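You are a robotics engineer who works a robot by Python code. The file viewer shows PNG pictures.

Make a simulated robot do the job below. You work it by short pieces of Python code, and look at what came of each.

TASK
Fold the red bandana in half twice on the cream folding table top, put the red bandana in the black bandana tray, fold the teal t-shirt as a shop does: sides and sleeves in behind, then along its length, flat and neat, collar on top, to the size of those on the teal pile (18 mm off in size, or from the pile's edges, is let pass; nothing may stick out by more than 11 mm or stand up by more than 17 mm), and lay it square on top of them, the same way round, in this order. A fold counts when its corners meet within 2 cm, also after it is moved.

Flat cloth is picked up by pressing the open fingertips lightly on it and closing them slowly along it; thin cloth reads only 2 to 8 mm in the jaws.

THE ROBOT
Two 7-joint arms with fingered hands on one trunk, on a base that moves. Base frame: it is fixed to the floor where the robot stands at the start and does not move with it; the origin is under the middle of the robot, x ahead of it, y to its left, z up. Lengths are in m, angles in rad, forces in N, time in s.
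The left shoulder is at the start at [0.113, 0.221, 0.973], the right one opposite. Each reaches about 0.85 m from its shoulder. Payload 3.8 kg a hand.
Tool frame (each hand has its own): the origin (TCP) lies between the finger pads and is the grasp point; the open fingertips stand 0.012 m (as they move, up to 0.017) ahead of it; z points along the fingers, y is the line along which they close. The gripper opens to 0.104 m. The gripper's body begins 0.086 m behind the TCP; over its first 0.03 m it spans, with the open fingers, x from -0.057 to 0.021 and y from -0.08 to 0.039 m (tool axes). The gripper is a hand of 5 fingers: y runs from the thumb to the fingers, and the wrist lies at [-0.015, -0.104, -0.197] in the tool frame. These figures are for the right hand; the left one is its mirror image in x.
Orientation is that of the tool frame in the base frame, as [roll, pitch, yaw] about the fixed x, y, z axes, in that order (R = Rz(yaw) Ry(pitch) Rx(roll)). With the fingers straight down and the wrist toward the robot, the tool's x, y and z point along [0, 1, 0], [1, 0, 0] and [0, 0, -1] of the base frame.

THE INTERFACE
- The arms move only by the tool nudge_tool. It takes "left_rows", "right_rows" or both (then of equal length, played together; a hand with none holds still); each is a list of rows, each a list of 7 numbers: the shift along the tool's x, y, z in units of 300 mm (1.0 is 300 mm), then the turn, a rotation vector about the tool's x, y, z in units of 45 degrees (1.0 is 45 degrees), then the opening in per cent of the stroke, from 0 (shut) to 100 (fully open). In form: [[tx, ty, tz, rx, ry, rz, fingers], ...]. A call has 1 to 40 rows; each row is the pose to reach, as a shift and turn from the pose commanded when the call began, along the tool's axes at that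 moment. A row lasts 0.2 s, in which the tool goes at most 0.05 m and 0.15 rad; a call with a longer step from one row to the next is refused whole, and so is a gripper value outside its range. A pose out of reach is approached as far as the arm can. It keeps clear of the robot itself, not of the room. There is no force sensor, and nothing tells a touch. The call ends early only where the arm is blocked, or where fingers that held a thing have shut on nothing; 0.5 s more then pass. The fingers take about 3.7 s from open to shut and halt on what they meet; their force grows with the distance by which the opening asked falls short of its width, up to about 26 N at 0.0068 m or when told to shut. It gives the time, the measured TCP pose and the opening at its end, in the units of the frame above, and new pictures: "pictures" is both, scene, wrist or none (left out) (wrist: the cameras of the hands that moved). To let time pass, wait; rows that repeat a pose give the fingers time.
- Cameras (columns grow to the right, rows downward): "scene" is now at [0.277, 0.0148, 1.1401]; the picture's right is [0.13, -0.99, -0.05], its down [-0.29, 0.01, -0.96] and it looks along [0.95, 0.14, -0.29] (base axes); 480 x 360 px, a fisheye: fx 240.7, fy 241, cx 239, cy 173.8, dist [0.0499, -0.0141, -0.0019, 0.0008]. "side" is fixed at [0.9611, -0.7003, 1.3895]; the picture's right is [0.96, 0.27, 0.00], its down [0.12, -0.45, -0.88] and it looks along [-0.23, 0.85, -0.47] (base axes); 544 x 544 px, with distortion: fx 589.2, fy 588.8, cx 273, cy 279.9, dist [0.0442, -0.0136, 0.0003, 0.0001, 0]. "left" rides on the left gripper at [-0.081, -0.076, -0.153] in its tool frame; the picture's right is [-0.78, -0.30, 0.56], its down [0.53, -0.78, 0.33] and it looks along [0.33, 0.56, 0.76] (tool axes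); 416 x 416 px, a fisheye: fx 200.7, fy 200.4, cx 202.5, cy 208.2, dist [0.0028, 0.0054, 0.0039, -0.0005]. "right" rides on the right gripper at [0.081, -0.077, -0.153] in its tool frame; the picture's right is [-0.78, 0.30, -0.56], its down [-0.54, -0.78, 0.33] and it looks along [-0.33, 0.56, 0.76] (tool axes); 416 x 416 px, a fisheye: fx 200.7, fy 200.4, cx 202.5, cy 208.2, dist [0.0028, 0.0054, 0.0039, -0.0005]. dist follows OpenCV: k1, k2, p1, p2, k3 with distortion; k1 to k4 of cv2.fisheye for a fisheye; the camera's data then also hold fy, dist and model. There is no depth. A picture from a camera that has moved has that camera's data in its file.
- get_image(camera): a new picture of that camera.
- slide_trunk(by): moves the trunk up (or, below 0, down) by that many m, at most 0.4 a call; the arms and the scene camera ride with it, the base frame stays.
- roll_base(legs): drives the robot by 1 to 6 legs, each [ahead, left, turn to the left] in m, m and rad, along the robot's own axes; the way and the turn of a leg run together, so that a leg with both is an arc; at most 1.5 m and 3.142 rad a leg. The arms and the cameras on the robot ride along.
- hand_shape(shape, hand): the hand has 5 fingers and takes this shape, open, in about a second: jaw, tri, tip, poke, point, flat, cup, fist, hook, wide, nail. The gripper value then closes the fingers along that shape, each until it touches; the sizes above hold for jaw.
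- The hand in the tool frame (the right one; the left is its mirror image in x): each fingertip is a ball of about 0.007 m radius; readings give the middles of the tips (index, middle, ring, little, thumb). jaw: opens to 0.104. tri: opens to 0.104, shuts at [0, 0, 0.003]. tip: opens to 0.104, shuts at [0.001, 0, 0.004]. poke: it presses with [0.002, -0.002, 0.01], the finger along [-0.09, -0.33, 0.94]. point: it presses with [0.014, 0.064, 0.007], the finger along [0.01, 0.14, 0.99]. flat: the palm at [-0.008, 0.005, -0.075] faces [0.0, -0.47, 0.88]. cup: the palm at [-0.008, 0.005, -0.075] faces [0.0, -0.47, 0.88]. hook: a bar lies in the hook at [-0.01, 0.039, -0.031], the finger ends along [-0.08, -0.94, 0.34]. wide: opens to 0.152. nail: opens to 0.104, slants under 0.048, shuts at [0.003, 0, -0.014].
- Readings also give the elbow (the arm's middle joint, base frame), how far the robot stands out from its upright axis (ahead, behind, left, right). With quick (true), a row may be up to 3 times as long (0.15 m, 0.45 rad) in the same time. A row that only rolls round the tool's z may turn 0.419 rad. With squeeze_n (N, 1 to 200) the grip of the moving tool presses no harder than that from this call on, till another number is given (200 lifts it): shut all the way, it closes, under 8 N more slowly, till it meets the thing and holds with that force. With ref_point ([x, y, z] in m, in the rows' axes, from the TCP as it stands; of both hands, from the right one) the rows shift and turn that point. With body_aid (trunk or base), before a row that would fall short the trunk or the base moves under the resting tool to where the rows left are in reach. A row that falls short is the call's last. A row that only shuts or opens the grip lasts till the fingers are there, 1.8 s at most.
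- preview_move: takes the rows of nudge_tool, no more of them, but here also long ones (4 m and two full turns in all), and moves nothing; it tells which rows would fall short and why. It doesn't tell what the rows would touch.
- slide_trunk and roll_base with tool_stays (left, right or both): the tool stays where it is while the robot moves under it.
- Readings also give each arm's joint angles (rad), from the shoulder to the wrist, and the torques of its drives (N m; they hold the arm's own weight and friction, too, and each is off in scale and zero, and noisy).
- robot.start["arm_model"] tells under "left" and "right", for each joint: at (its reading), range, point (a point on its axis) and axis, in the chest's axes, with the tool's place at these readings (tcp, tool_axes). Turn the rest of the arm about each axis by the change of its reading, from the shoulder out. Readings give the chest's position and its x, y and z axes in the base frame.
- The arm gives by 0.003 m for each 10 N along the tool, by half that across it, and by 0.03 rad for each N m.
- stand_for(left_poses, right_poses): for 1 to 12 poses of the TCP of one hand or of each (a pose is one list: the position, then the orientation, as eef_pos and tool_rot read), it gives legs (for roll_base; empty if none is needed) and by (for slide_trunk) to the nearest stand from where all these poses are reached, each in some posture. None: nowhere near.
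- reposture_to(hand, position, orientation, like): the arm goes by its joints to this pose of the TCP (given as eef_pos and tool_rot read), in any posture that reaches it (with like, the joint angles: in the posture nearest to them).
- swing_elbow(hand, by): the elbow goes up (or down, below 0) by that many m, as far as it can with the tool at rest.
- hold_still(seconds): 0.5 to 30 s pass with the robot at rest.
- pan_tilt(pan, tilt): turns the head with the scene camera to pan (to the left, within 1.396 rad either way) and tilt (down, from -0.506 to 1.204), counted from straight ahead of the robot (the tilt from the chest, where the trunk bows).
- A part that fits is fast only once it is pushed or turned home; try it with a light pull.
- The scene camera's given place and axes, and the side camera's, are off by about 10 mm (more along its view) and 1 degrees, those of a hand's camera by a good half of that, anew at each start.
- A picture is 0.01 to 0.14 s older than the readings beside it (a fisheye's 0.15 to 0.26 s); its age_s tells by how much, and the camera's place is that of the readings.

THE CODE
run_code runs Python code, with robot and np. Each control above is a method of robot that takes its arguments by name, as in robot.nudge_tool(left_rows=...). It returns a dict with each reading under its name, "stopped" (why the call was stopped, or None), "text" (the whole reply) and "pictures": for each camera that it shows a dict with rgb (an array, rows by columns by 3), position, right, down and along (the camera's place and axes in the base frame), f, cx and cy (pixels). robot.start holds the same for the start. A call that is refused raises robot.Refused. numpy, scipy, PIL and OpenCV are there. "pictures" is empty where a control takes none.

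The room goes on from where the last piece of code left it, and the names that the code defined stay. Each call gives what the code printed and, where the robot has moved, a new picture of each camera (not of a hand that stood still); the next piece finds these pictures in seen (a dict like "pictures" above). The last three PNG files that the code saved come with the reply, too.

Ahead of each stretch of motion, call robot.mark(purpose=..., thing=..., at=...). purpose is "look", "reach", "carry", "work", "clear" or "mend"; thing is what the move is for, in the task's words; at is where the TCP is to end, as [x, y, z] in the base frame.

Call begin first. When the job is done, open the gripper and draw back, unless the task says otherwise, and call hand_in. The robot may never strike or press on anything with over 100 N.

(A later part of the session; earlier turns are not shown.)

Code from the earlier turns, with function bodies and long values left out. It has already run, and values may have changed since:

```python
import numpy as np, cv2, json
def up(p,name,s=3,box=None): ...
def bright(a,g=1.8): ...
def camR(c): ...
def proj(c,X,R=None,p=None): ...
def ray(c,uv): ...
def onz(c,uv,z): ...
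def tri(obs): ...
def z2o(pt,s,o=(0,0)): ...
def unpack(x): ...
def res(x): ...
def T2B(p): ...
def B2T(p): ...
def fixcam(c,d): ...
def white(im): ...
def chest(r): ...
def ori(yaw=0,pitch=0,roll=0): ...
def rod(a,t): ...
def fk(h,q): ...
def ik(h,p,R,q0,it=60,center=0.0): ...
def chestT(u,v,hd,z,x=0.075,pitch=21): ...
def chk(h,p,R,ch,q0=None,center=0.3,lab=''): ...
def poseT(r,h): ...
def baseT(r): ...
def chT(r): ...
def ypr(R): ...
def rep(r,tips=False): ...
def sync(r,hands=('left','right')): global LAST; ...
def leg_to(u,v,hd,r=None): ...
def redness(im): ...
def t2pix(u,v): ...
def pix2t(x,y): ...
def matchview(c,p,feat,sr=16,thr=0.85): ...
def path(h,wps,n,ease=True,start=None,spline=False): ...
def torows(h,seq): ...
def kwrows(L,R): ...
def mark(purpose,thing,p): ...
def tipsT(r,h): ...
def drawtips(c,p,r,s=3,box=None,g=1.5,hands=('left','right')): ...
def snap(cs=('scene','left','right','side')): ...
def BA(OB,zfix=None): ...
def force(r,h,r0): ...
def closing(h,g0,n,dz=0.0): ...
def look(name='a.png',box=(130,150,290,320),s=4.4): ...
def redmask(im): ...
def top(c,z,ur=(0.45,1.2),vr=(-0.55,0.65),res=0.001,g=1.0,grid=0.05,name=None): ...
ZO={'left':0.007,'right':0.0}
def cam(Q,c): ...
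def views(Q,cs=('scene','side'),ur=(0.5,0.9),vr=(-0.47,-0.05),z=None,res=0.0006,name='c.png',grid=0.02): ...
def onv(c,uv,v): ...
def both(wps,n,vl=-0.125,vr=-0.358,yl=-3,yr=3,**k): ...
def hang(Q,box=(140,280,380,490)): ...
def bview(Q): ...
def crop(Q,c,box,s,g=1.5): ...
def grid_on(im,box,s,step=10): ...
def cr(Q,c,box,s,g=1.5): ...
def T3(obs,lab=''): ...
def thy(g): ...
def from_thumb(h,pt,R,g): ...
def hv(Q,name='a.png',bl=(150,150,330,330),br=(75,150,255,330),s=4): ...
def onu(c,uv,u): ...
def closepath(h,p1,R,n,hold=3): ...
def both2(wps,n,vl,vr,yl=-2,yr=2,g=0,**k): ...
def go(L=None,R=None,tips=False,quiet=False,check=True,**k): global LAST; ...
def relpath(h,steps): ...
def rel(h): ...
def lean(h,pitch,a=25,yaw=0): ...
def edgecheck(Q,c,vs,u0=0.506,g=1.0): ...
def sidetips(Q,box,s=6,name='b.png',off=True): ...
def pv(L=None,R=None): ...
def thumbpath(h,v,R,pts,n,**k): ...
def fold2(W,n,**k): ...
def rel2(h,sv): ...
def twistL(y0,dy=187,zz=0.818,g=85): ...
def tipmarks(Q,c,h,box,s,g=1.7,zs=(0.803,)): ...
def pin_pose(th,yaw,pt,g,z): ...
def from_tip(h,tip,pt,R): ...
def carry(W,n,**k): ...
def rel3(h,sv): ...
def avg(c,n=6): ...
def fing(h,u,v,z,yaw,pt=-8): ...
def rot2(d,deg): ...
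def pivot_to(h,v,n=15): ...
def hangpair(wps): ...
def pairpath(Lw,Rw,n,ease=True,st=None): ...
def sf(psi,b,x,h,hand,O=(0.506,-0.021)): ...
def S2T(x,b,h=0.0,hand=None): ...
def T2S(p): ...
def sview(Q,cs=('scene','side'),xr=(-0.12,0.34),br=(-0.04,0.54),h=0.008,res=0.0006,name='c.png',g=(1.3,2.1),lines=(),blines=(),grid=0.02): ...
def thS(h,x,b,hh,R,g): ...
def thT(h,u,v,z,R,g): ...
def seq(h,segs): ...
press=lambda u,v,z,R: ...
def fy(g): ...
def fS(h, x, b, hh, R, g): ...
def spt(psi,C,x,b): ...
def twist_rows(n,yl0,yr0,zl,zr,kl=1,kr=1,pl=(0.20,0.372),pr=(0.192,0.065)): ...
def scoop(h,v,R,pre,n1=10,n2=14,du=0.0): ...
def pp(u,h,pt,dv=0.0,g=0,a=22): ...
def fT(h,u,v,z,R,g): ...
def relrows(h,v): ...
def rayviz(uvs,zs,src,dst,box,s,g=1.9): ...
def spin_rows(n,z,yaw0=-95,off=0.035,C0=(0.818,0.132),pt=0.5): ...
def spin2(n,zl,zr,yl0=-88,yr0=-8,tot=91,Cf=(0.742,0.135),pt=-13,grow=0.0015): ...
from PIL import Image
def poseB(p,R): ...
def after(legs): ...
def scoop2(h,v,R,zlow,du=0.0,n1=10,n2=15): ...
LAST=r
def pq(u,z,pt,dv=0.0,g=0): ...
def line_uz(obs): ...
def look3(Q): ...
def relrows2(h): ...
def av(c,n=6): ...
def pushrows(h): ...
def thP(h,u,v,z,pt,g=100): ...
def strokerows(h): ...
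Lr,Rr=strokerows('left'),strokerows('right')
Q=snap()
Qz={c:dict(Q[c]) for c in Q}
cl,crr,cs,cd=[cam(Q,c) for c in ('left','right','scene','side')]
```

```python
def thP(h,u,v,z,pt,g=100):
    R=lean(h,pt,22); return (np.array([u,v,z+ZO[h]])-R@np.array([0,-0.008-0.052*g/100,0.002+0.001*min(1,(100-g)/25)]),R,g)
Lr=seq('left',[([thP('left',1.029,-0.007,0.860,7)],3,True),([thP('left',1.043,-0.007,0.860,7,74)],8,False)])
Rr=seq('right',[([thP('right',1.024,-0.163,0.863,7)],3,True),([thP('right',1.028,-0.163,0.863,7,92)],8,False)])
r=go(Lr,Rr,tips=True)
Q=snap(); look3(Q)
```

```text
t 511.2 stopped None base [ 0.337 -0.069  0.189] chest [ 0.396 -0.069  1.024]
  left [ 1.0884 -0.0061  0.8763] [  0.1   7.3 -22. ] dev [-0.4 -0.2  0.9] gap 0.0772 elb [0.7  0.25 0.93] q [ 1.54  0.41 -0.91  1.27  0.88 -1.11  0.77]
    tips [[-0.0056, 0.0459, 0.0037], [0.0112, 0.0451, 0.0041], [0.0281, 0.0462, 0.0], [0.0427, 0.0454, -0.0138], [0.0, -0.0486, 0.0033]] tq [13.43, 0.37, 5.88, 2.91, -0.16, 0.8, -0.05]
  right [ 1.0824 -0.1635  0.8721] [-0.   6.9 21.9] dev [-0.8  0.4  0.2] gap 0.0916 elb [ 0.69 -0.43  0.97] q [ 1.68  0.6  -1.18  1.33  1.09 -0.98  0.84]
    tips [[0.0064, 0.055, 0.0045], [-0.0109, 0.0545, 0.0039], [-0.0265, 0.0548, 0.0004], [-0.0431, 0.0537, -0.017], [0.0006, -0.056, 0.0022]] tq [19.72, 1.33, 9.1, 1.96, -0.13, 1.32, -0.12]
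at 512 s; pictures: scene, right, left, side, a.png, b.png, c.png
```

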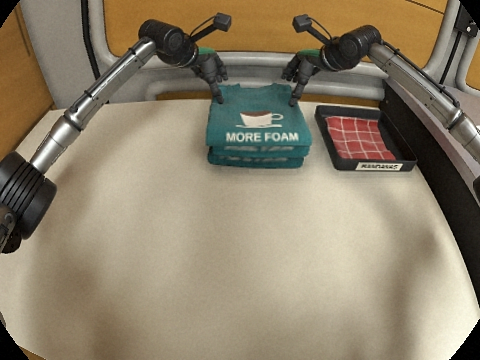

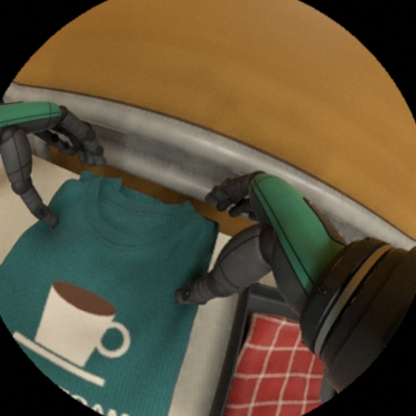

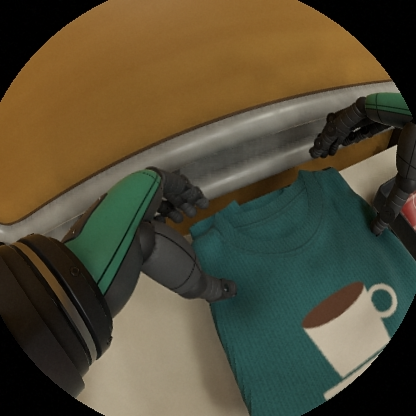

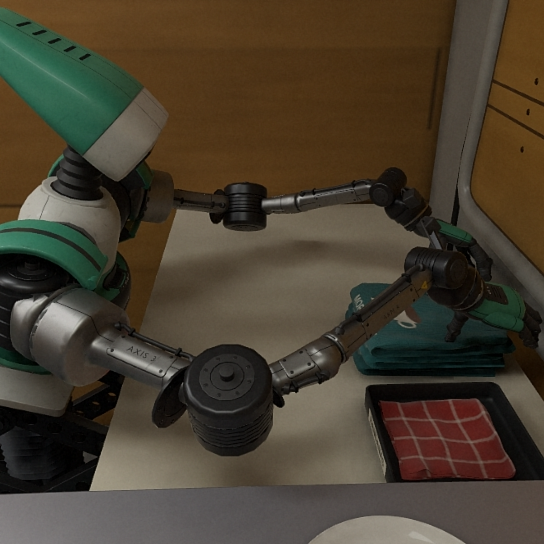

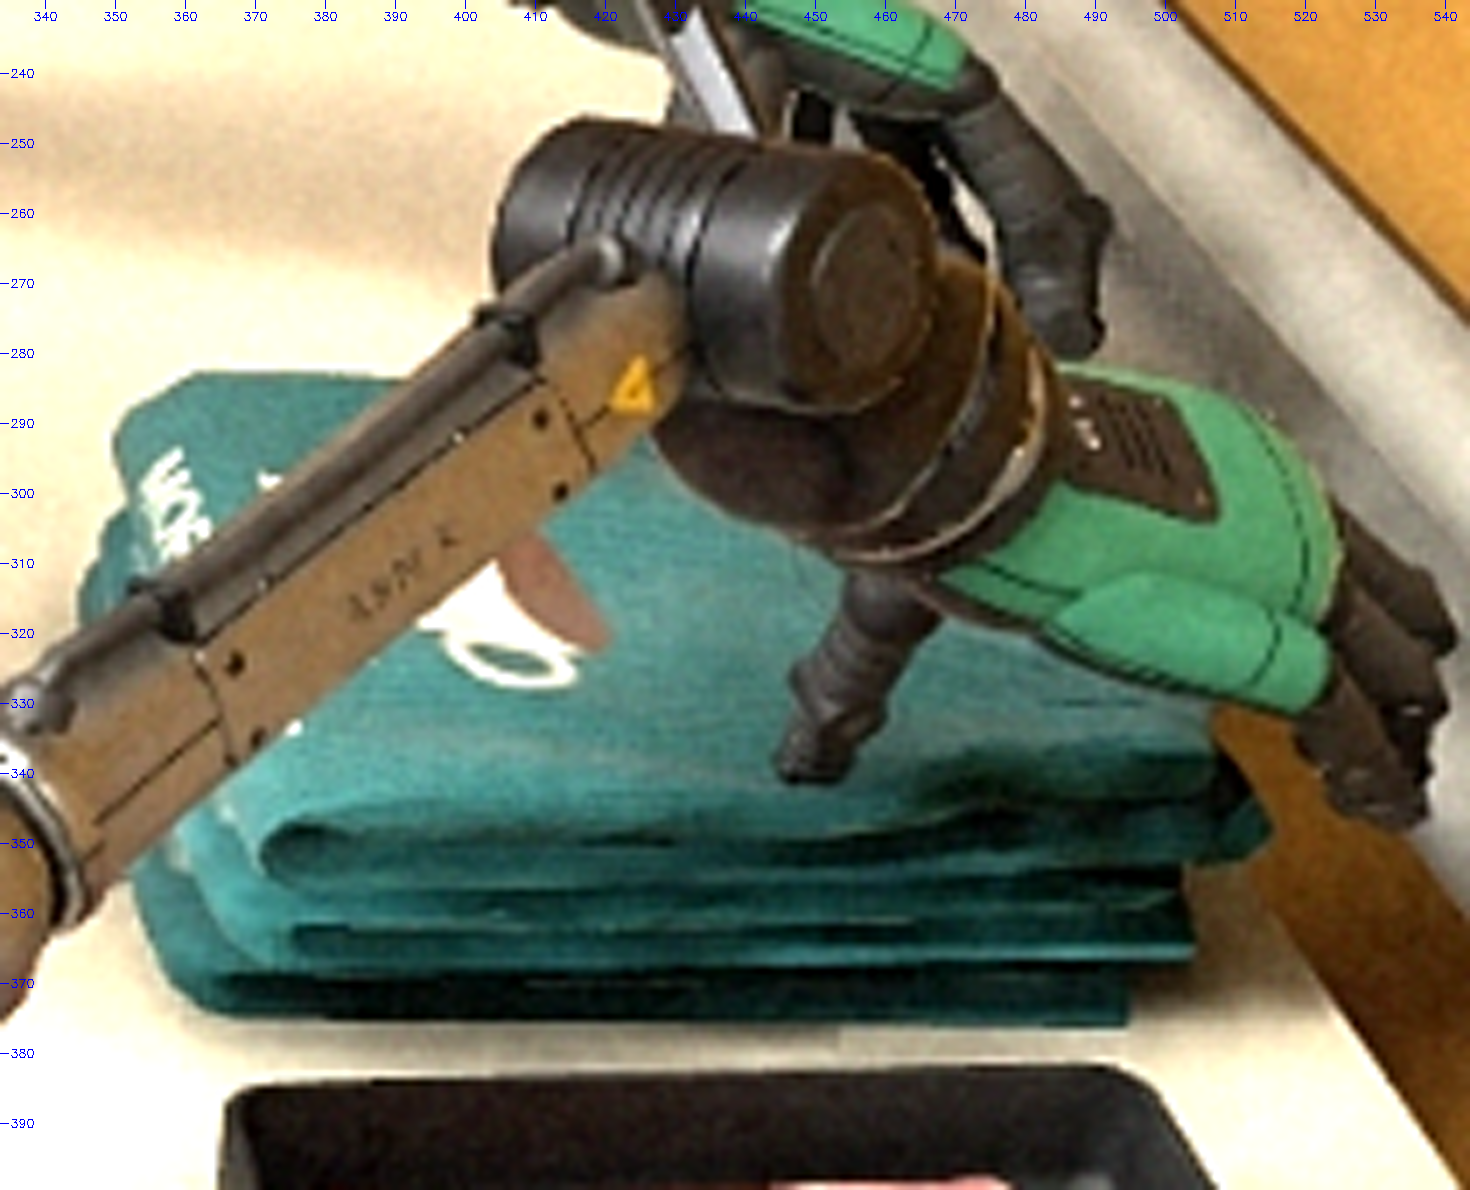

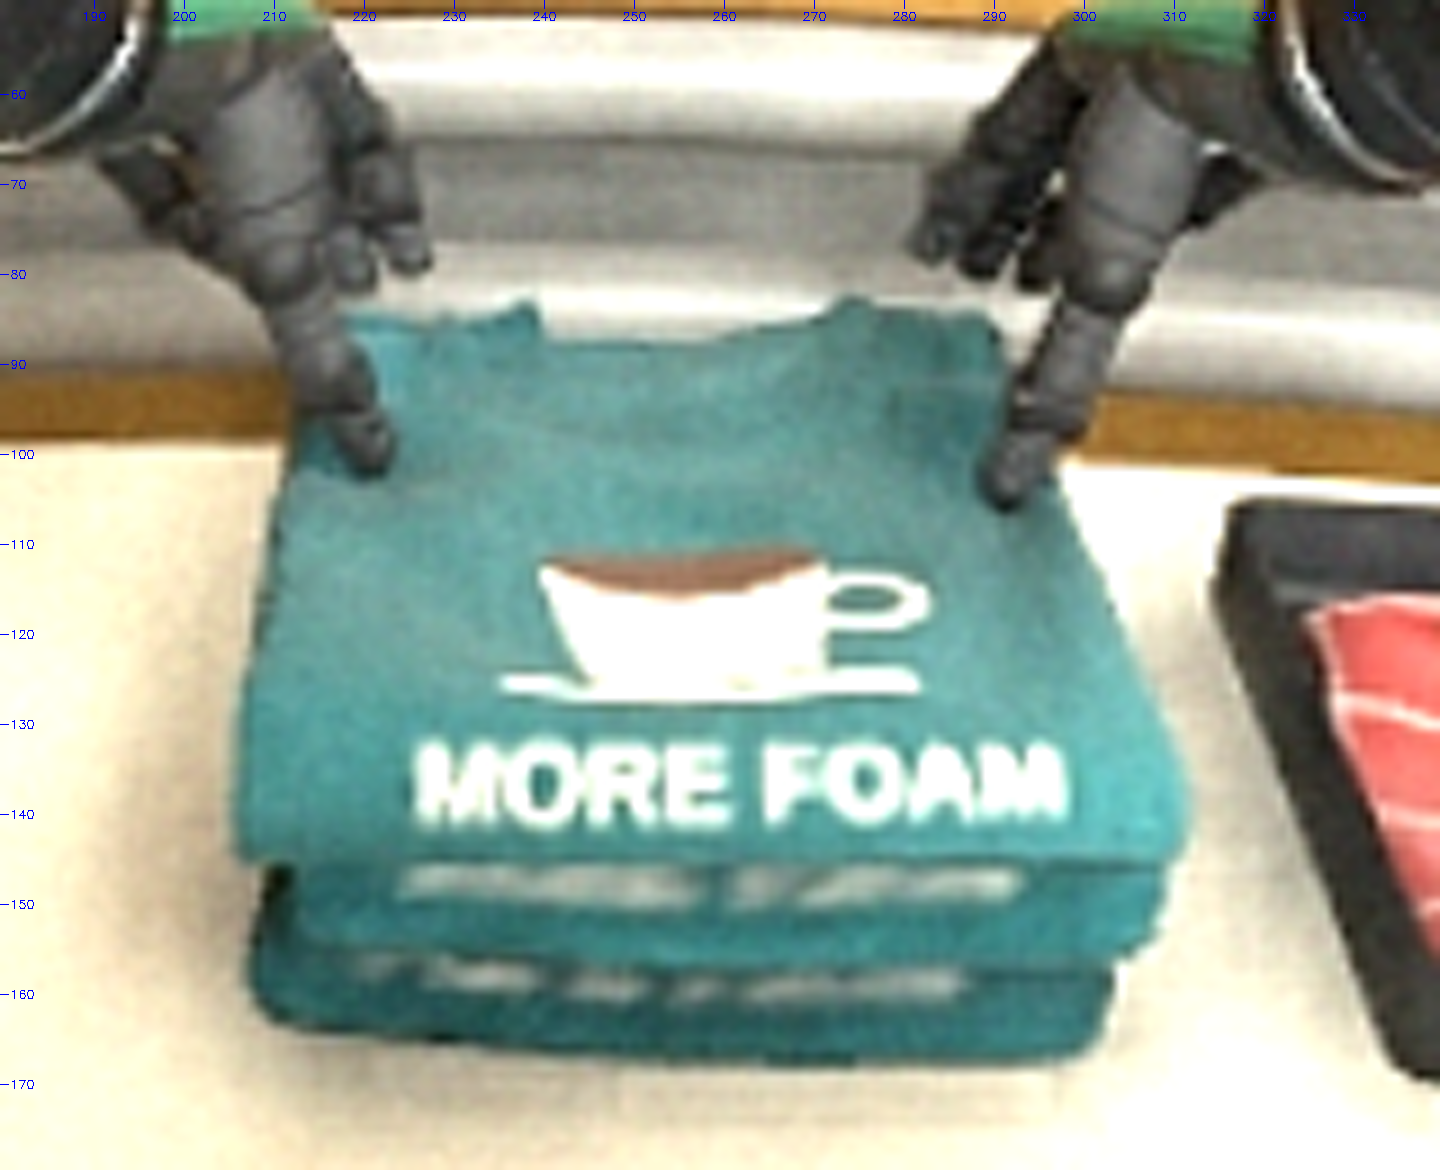

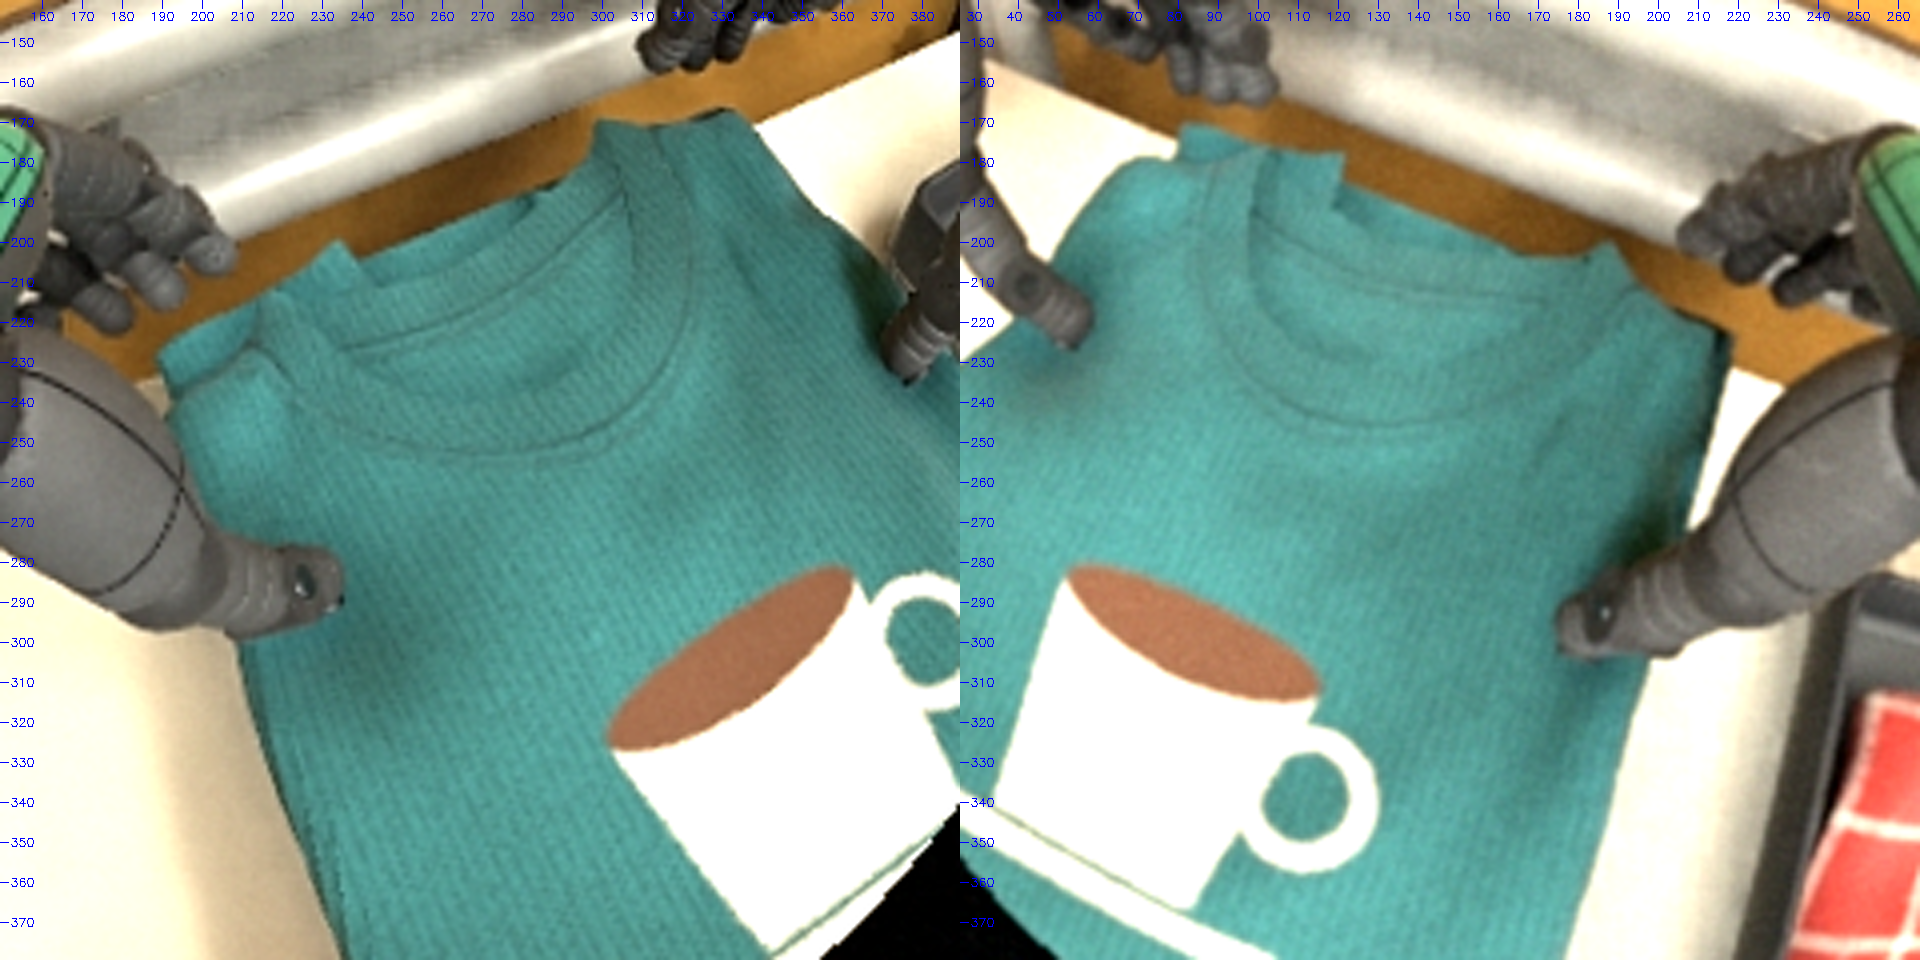

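```python
Lr=seq('left',[([thP('left',1.043,-0.007,0.8535,8,74)],3,True),([thP('left',1.056,-0.007,0.8535,8,74)],7,True)])
Rr=seq('right',[([thP('right',1.028,-0.163,0.8555,8,92)],3,True),([thP('right',1.031,-0.163,0.8555,8,92)],7,True)])
r=go(Lr,Rr,tips=True)
Q=snap(); look3(Q)
```

```text
t 514.2 stopped None base [ 0.337 -0.069  0.189] chest [ 0.395 -0.069  1.024]
  left [ 1.1    -0.0059  0.8725] [ -0.    7.8 -22.2] dev [-1.7  0.   2.8] gap 0.0764 elb [0.7  0.24 0.94] q [ 1.55  0.38 -0.9   1.2   0.88 -1.07  0.73]
    tips [[-0.0056, 0.0459, 0.0037], [0.0112, 0.0451, 0.0041], [0.0281, 0.0462, 0.0], [0.0427, 0.0454, -0.0138], [-0.0004, -0.0454, 0.003]] tq [12.07, 1.14, 4.58, 2.34, -0.65, 0.77, -0.17]
  right [ 1.0848 -0.1637  0.8669] [ 0.  8. 22.] dev [-1.2  0.1  1.5] gap 0.091 elb [ 0.69 -0.43  0.97] q [ 1.66  0.6  -1.18  1.34  1.07 -0.95  0.84]
    tips [[0.0064, 0.055, 0.0045], [-0.0109, 0.0545, 0.0039], [-0.0265, 0.0548, 0.0004], [-0.0431, 0.0537, -0.017], [0.0011, -0.0536, 0.0025]] tq [19.21, 2.04, 8.64, 2.05, -0.2, 1.34, -0.1]
at 515 s; pictures: scene, right, left, side, a.png, b.png, c.png
```

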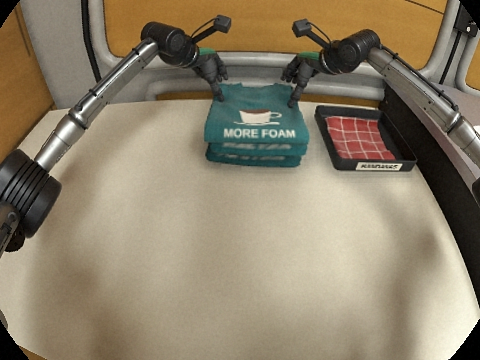

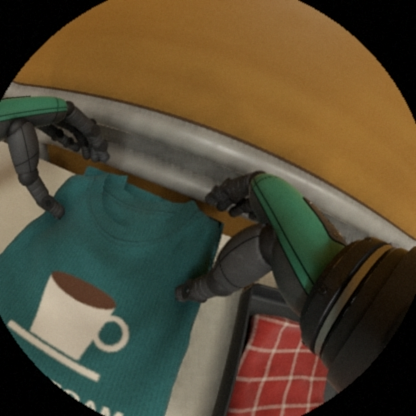

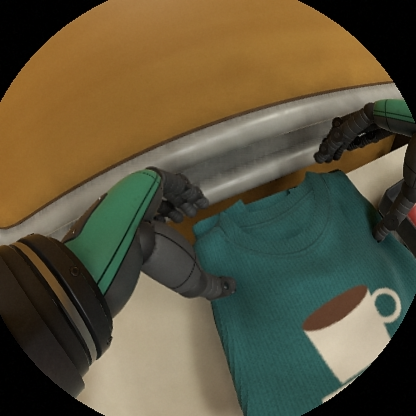

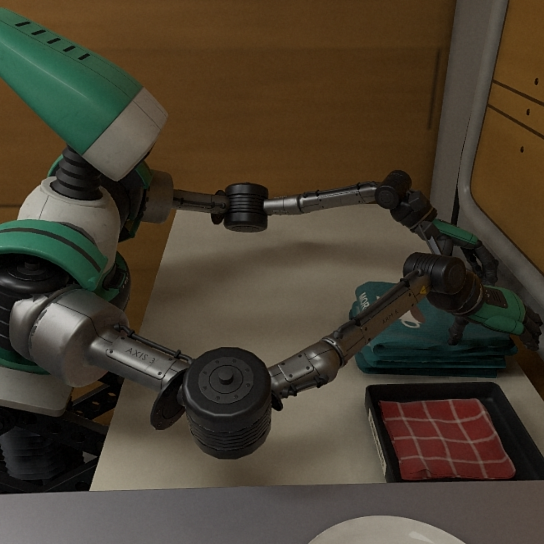

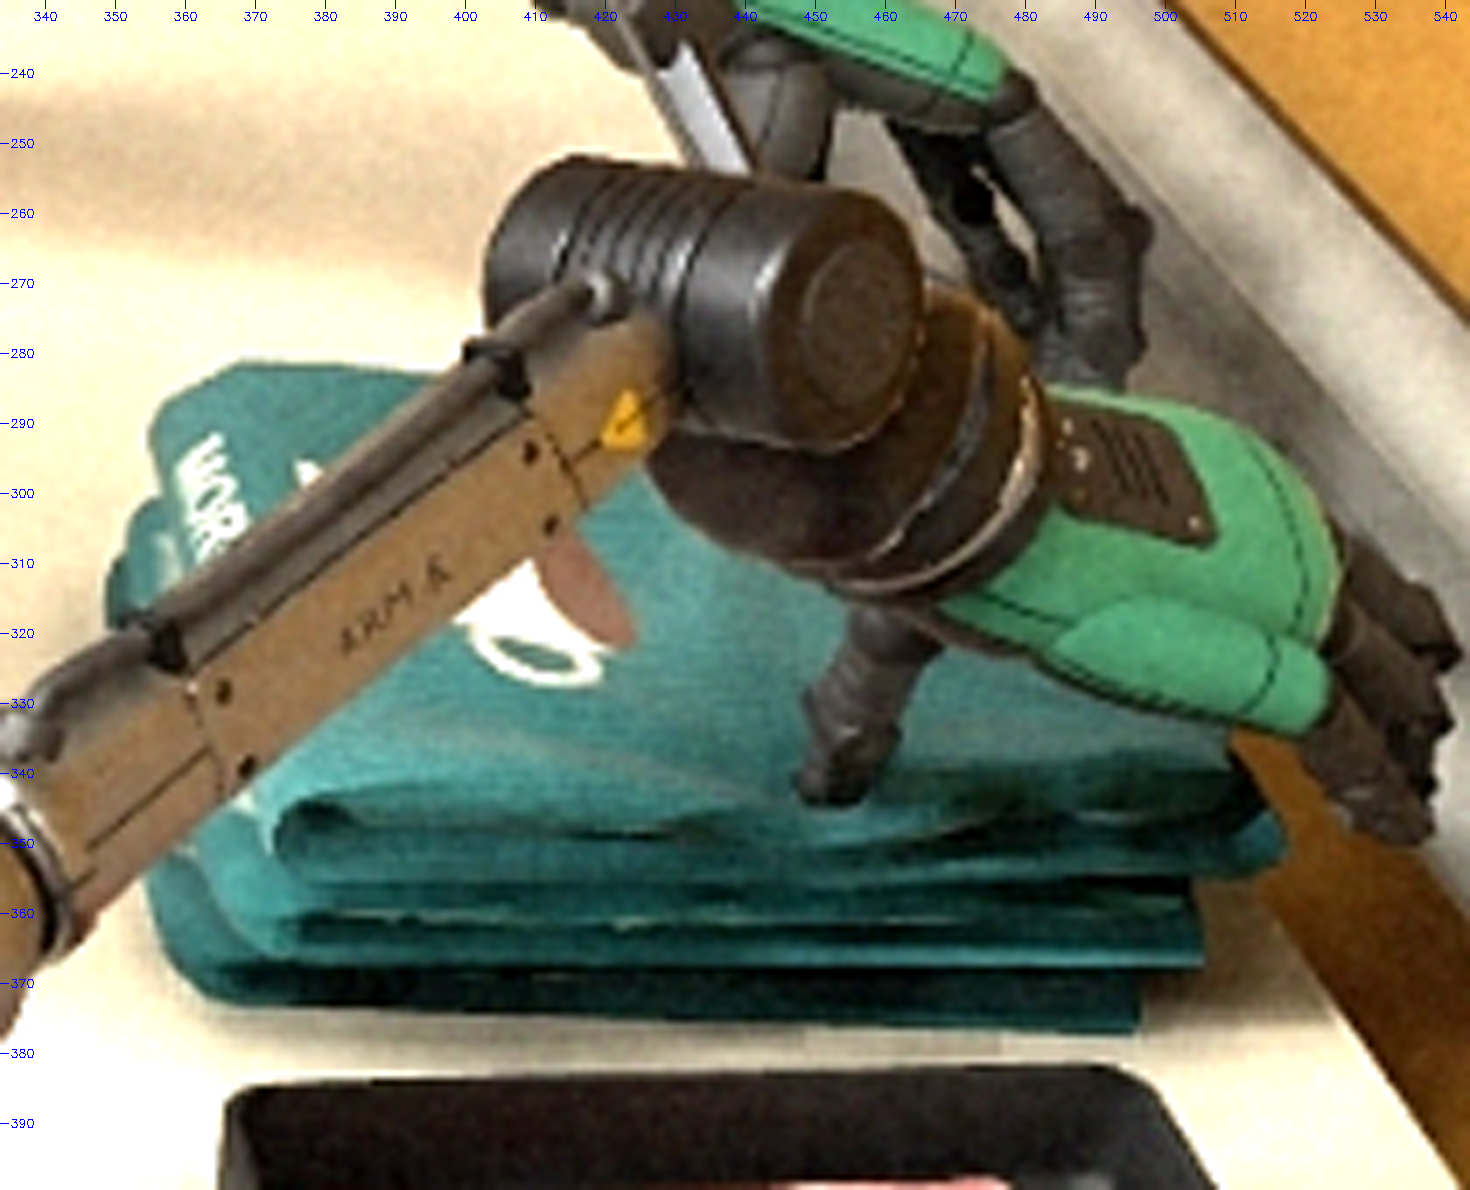

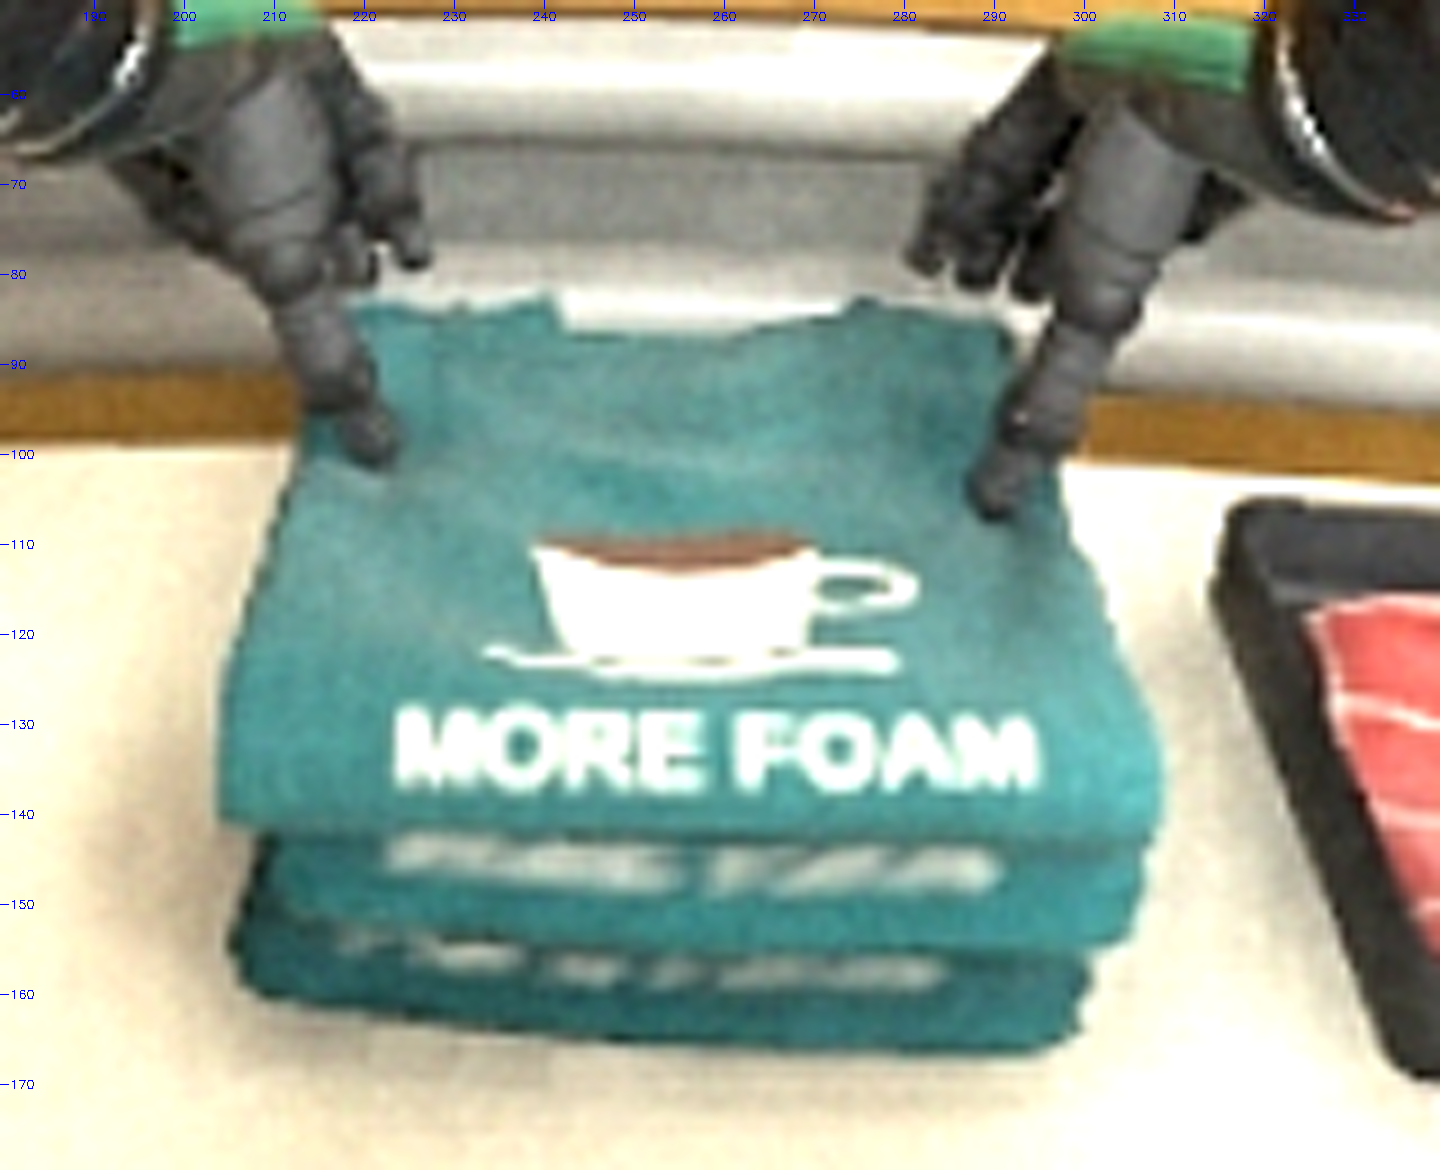

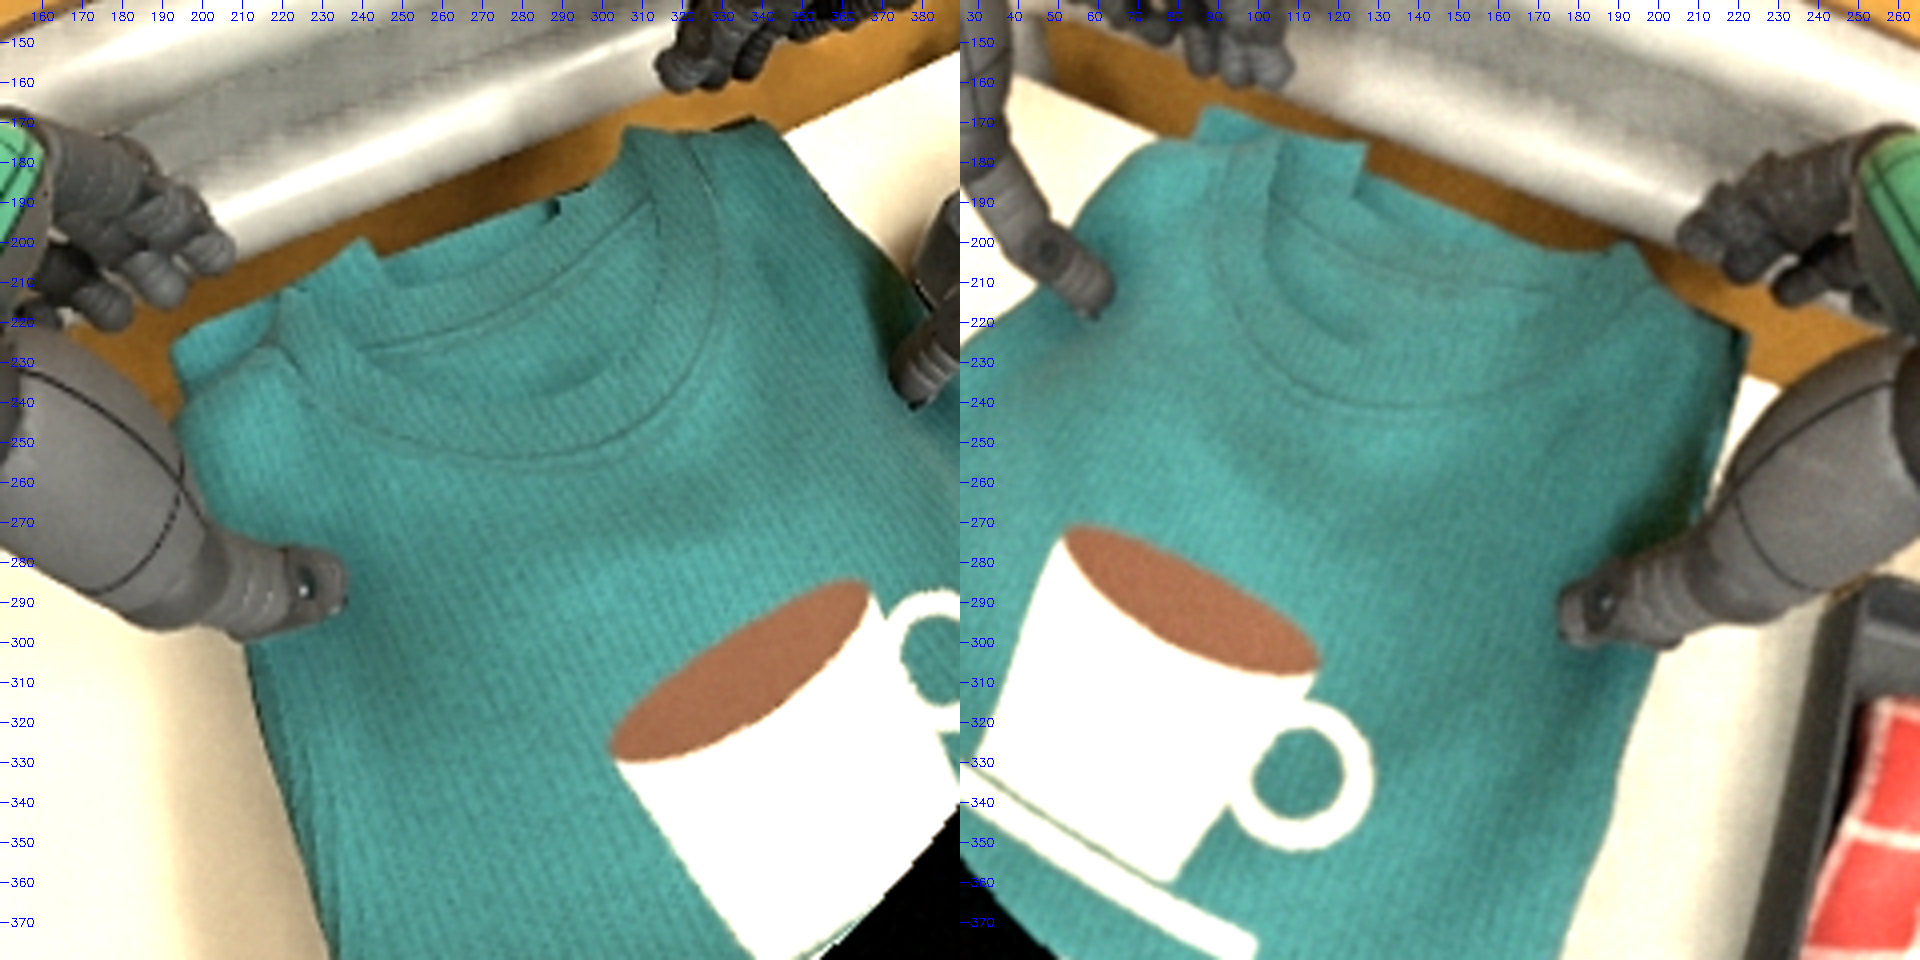

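```python
Image.fromarray(np.hstack([cr(Q,'left',(180,160,345,260),6,2.4),cr(Q,'right',(60,160,225,260),6,2.6)])).save('a.png')
cl,crr,cs,cd=[cam(Q,c) for c in ('left','right','scene','side')]
T3([(cl,(305.5,171)),(crr,(193.5,200.5))],'R collar tip')
T3([(cl,(222,211)),(crr,(105,174.5))],'L collar tip')
T3([(cl,(240,198.5)),(crr,(127.5,175))],'L tab')
T3([(cl,(338,168.5)),(crr,(223,224)),(cd,(517.5,349))],'R hem')
T3([(cl,(193,225)),(crr,(87,165.5))],'L hem')
T3([(cl,(342,170.5)),(crr,(218.5,224)),(cd,(509,339))],'R shoulder')
T3([(cl,(195,240)),(crr,(73,175.5))],'L shoulder')
T3([(cl,(216.5,226)),(crr,(89,177.5))],'L shoulder inner')
T3([(cl,(302,327)),(crr,(51.5,273.5)),(cs,(239,110))],'cup L'); T3([(cl,(367.5,287)),(crr,(115.5,305)),(cs,(270,110)),(cd,(424,321))],'cup R')
```

```text
R collar tip [ 1.1408 -0.1406  0.8578] [array([0.1, 0.4]), array([ 0.2, -0.4])]
L collar tip [ 1.126  -0.0283  0.8631] [array([0.7, 2.3]), array([ 0.9, -1.8])]
L tab [ 1.1388 -0.0523  0.8592] [array([0., 0.]), array([ 0., -0.])]
R hem [ 1.1273 -0.1834  0.8556] [array([-0.4,  0.2]), array([ 1.2, -1.5]), array([-1.3,  0.5])]
L hem [1.1282 0.0048 0.8602] [array([0., 0.]), array([ 0., -0.])]
R shoulder [ 1.1145 -0.1751  0.868 ] [array([-0.1, -0.9]), array([ 0.4, -1.8]), array([-1.6,  1.1])]
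L shoulder [1.1044 0.0067 0.8644] [array([0.7, 2.3]), array([ 0.9, -1.7])]
L shoulder inner [ 1.1081 -0.0174  0.8681] [array([0.7, 2.2]), array([ 0.9, -1.6])]
cup L [ 0.9955 -0.0489  0.8618] [array([-0.3,  2.5]), array([ 1.3, -1.1]), array([ 0.2, -0.1])]
cup R [ 0.9977 -0.1138  0.8643] [array([-0.5, -0.1]), array([-0.7, -1. ]), array([ 0.2, -1.2]), array([-1.3,  1.3])]
at 515 s; pictures: a.png
```

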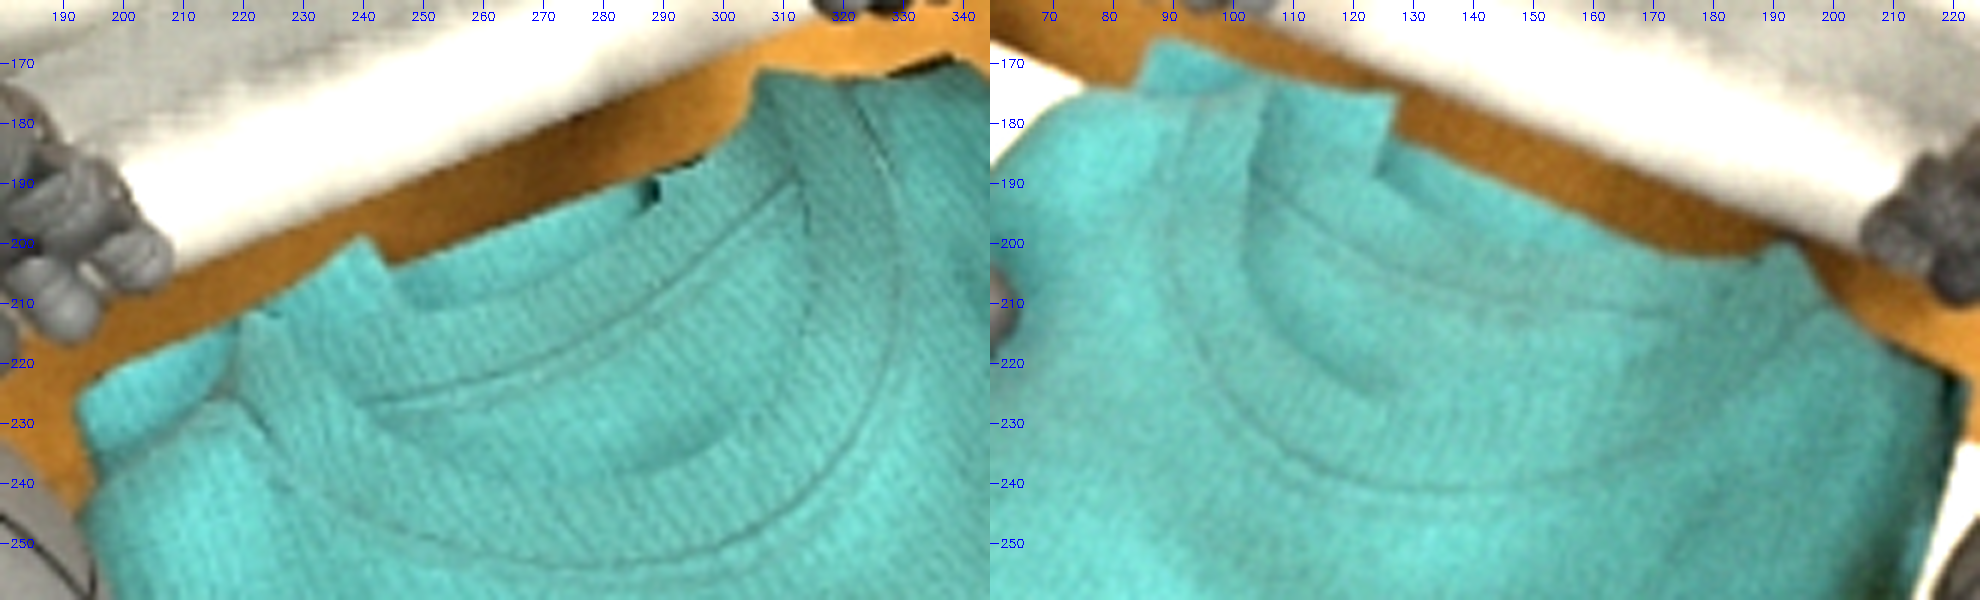

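```python
Lr=seq('left',[([thP('left',1.056,-0.007,0.8552,10,74)],3,True),([thP('left',1.067,-0.007,0.8552,11,56)],8,False)])
Rr=seq('right',[([thP('right',1.031,-0.163,0.8515,8,92)],3,True),([thP('right',1.031,-0.163,0.8515,8,92)],8,False)])
r=go(Lr,Rr,tips=True)
Q=snap(); look3(Q)
```

```text
t 518.3 stopped None base [ 0.337 -0.069  0.189] chest [ 0.395 -0.069  1.024]
  left [ 1.1014 -0.0055  0.8743] [  0.1  10.9 -22.2] dev [-1.5  0.4  2.3] gap 0.0589 elb [0.7  0.25 0.93] q [ 1.52  0.4  -0.9   1.25  0.84 -1.03  0.75]
    tips [[-0.0058, 0.0365, 0.004], [0.0113, 0.0377, 0.004], [0.0276, 0.0363, 0.0001], [0.0416, 0.0391, -0.0125], [-0.0007, -0.0389, 0.0028]] tq [12.58, 0.27, 5.1, 2.26, -0.4, 0.66, -0.14]
  right [ 1.0839 -0.1636  0.8639] [-0.1  7.8 22. ] dev [-2.1  0.3  2.5] gap 0.0879 elb [ 0.69 -0.43  0.96] q [ 1.66  0.6  -1.18  1.34  1.07 -0.95  0.84]
    tips [[0.0064, 0.055, 0.0045], [-0.0109, 0.0545, 0.0039], [-0.0265, 0.0548, 0.0004], [-0.0431, 0.0537, -0.017], [0.0008, -0.0526, 0.0023]] tq [18.18, 1.76, 7.58, 1.64, -0.34, 1.13, -0.25]
at 519 s; pictures: scene, right, left, side, a.png, b.png, c.png
```

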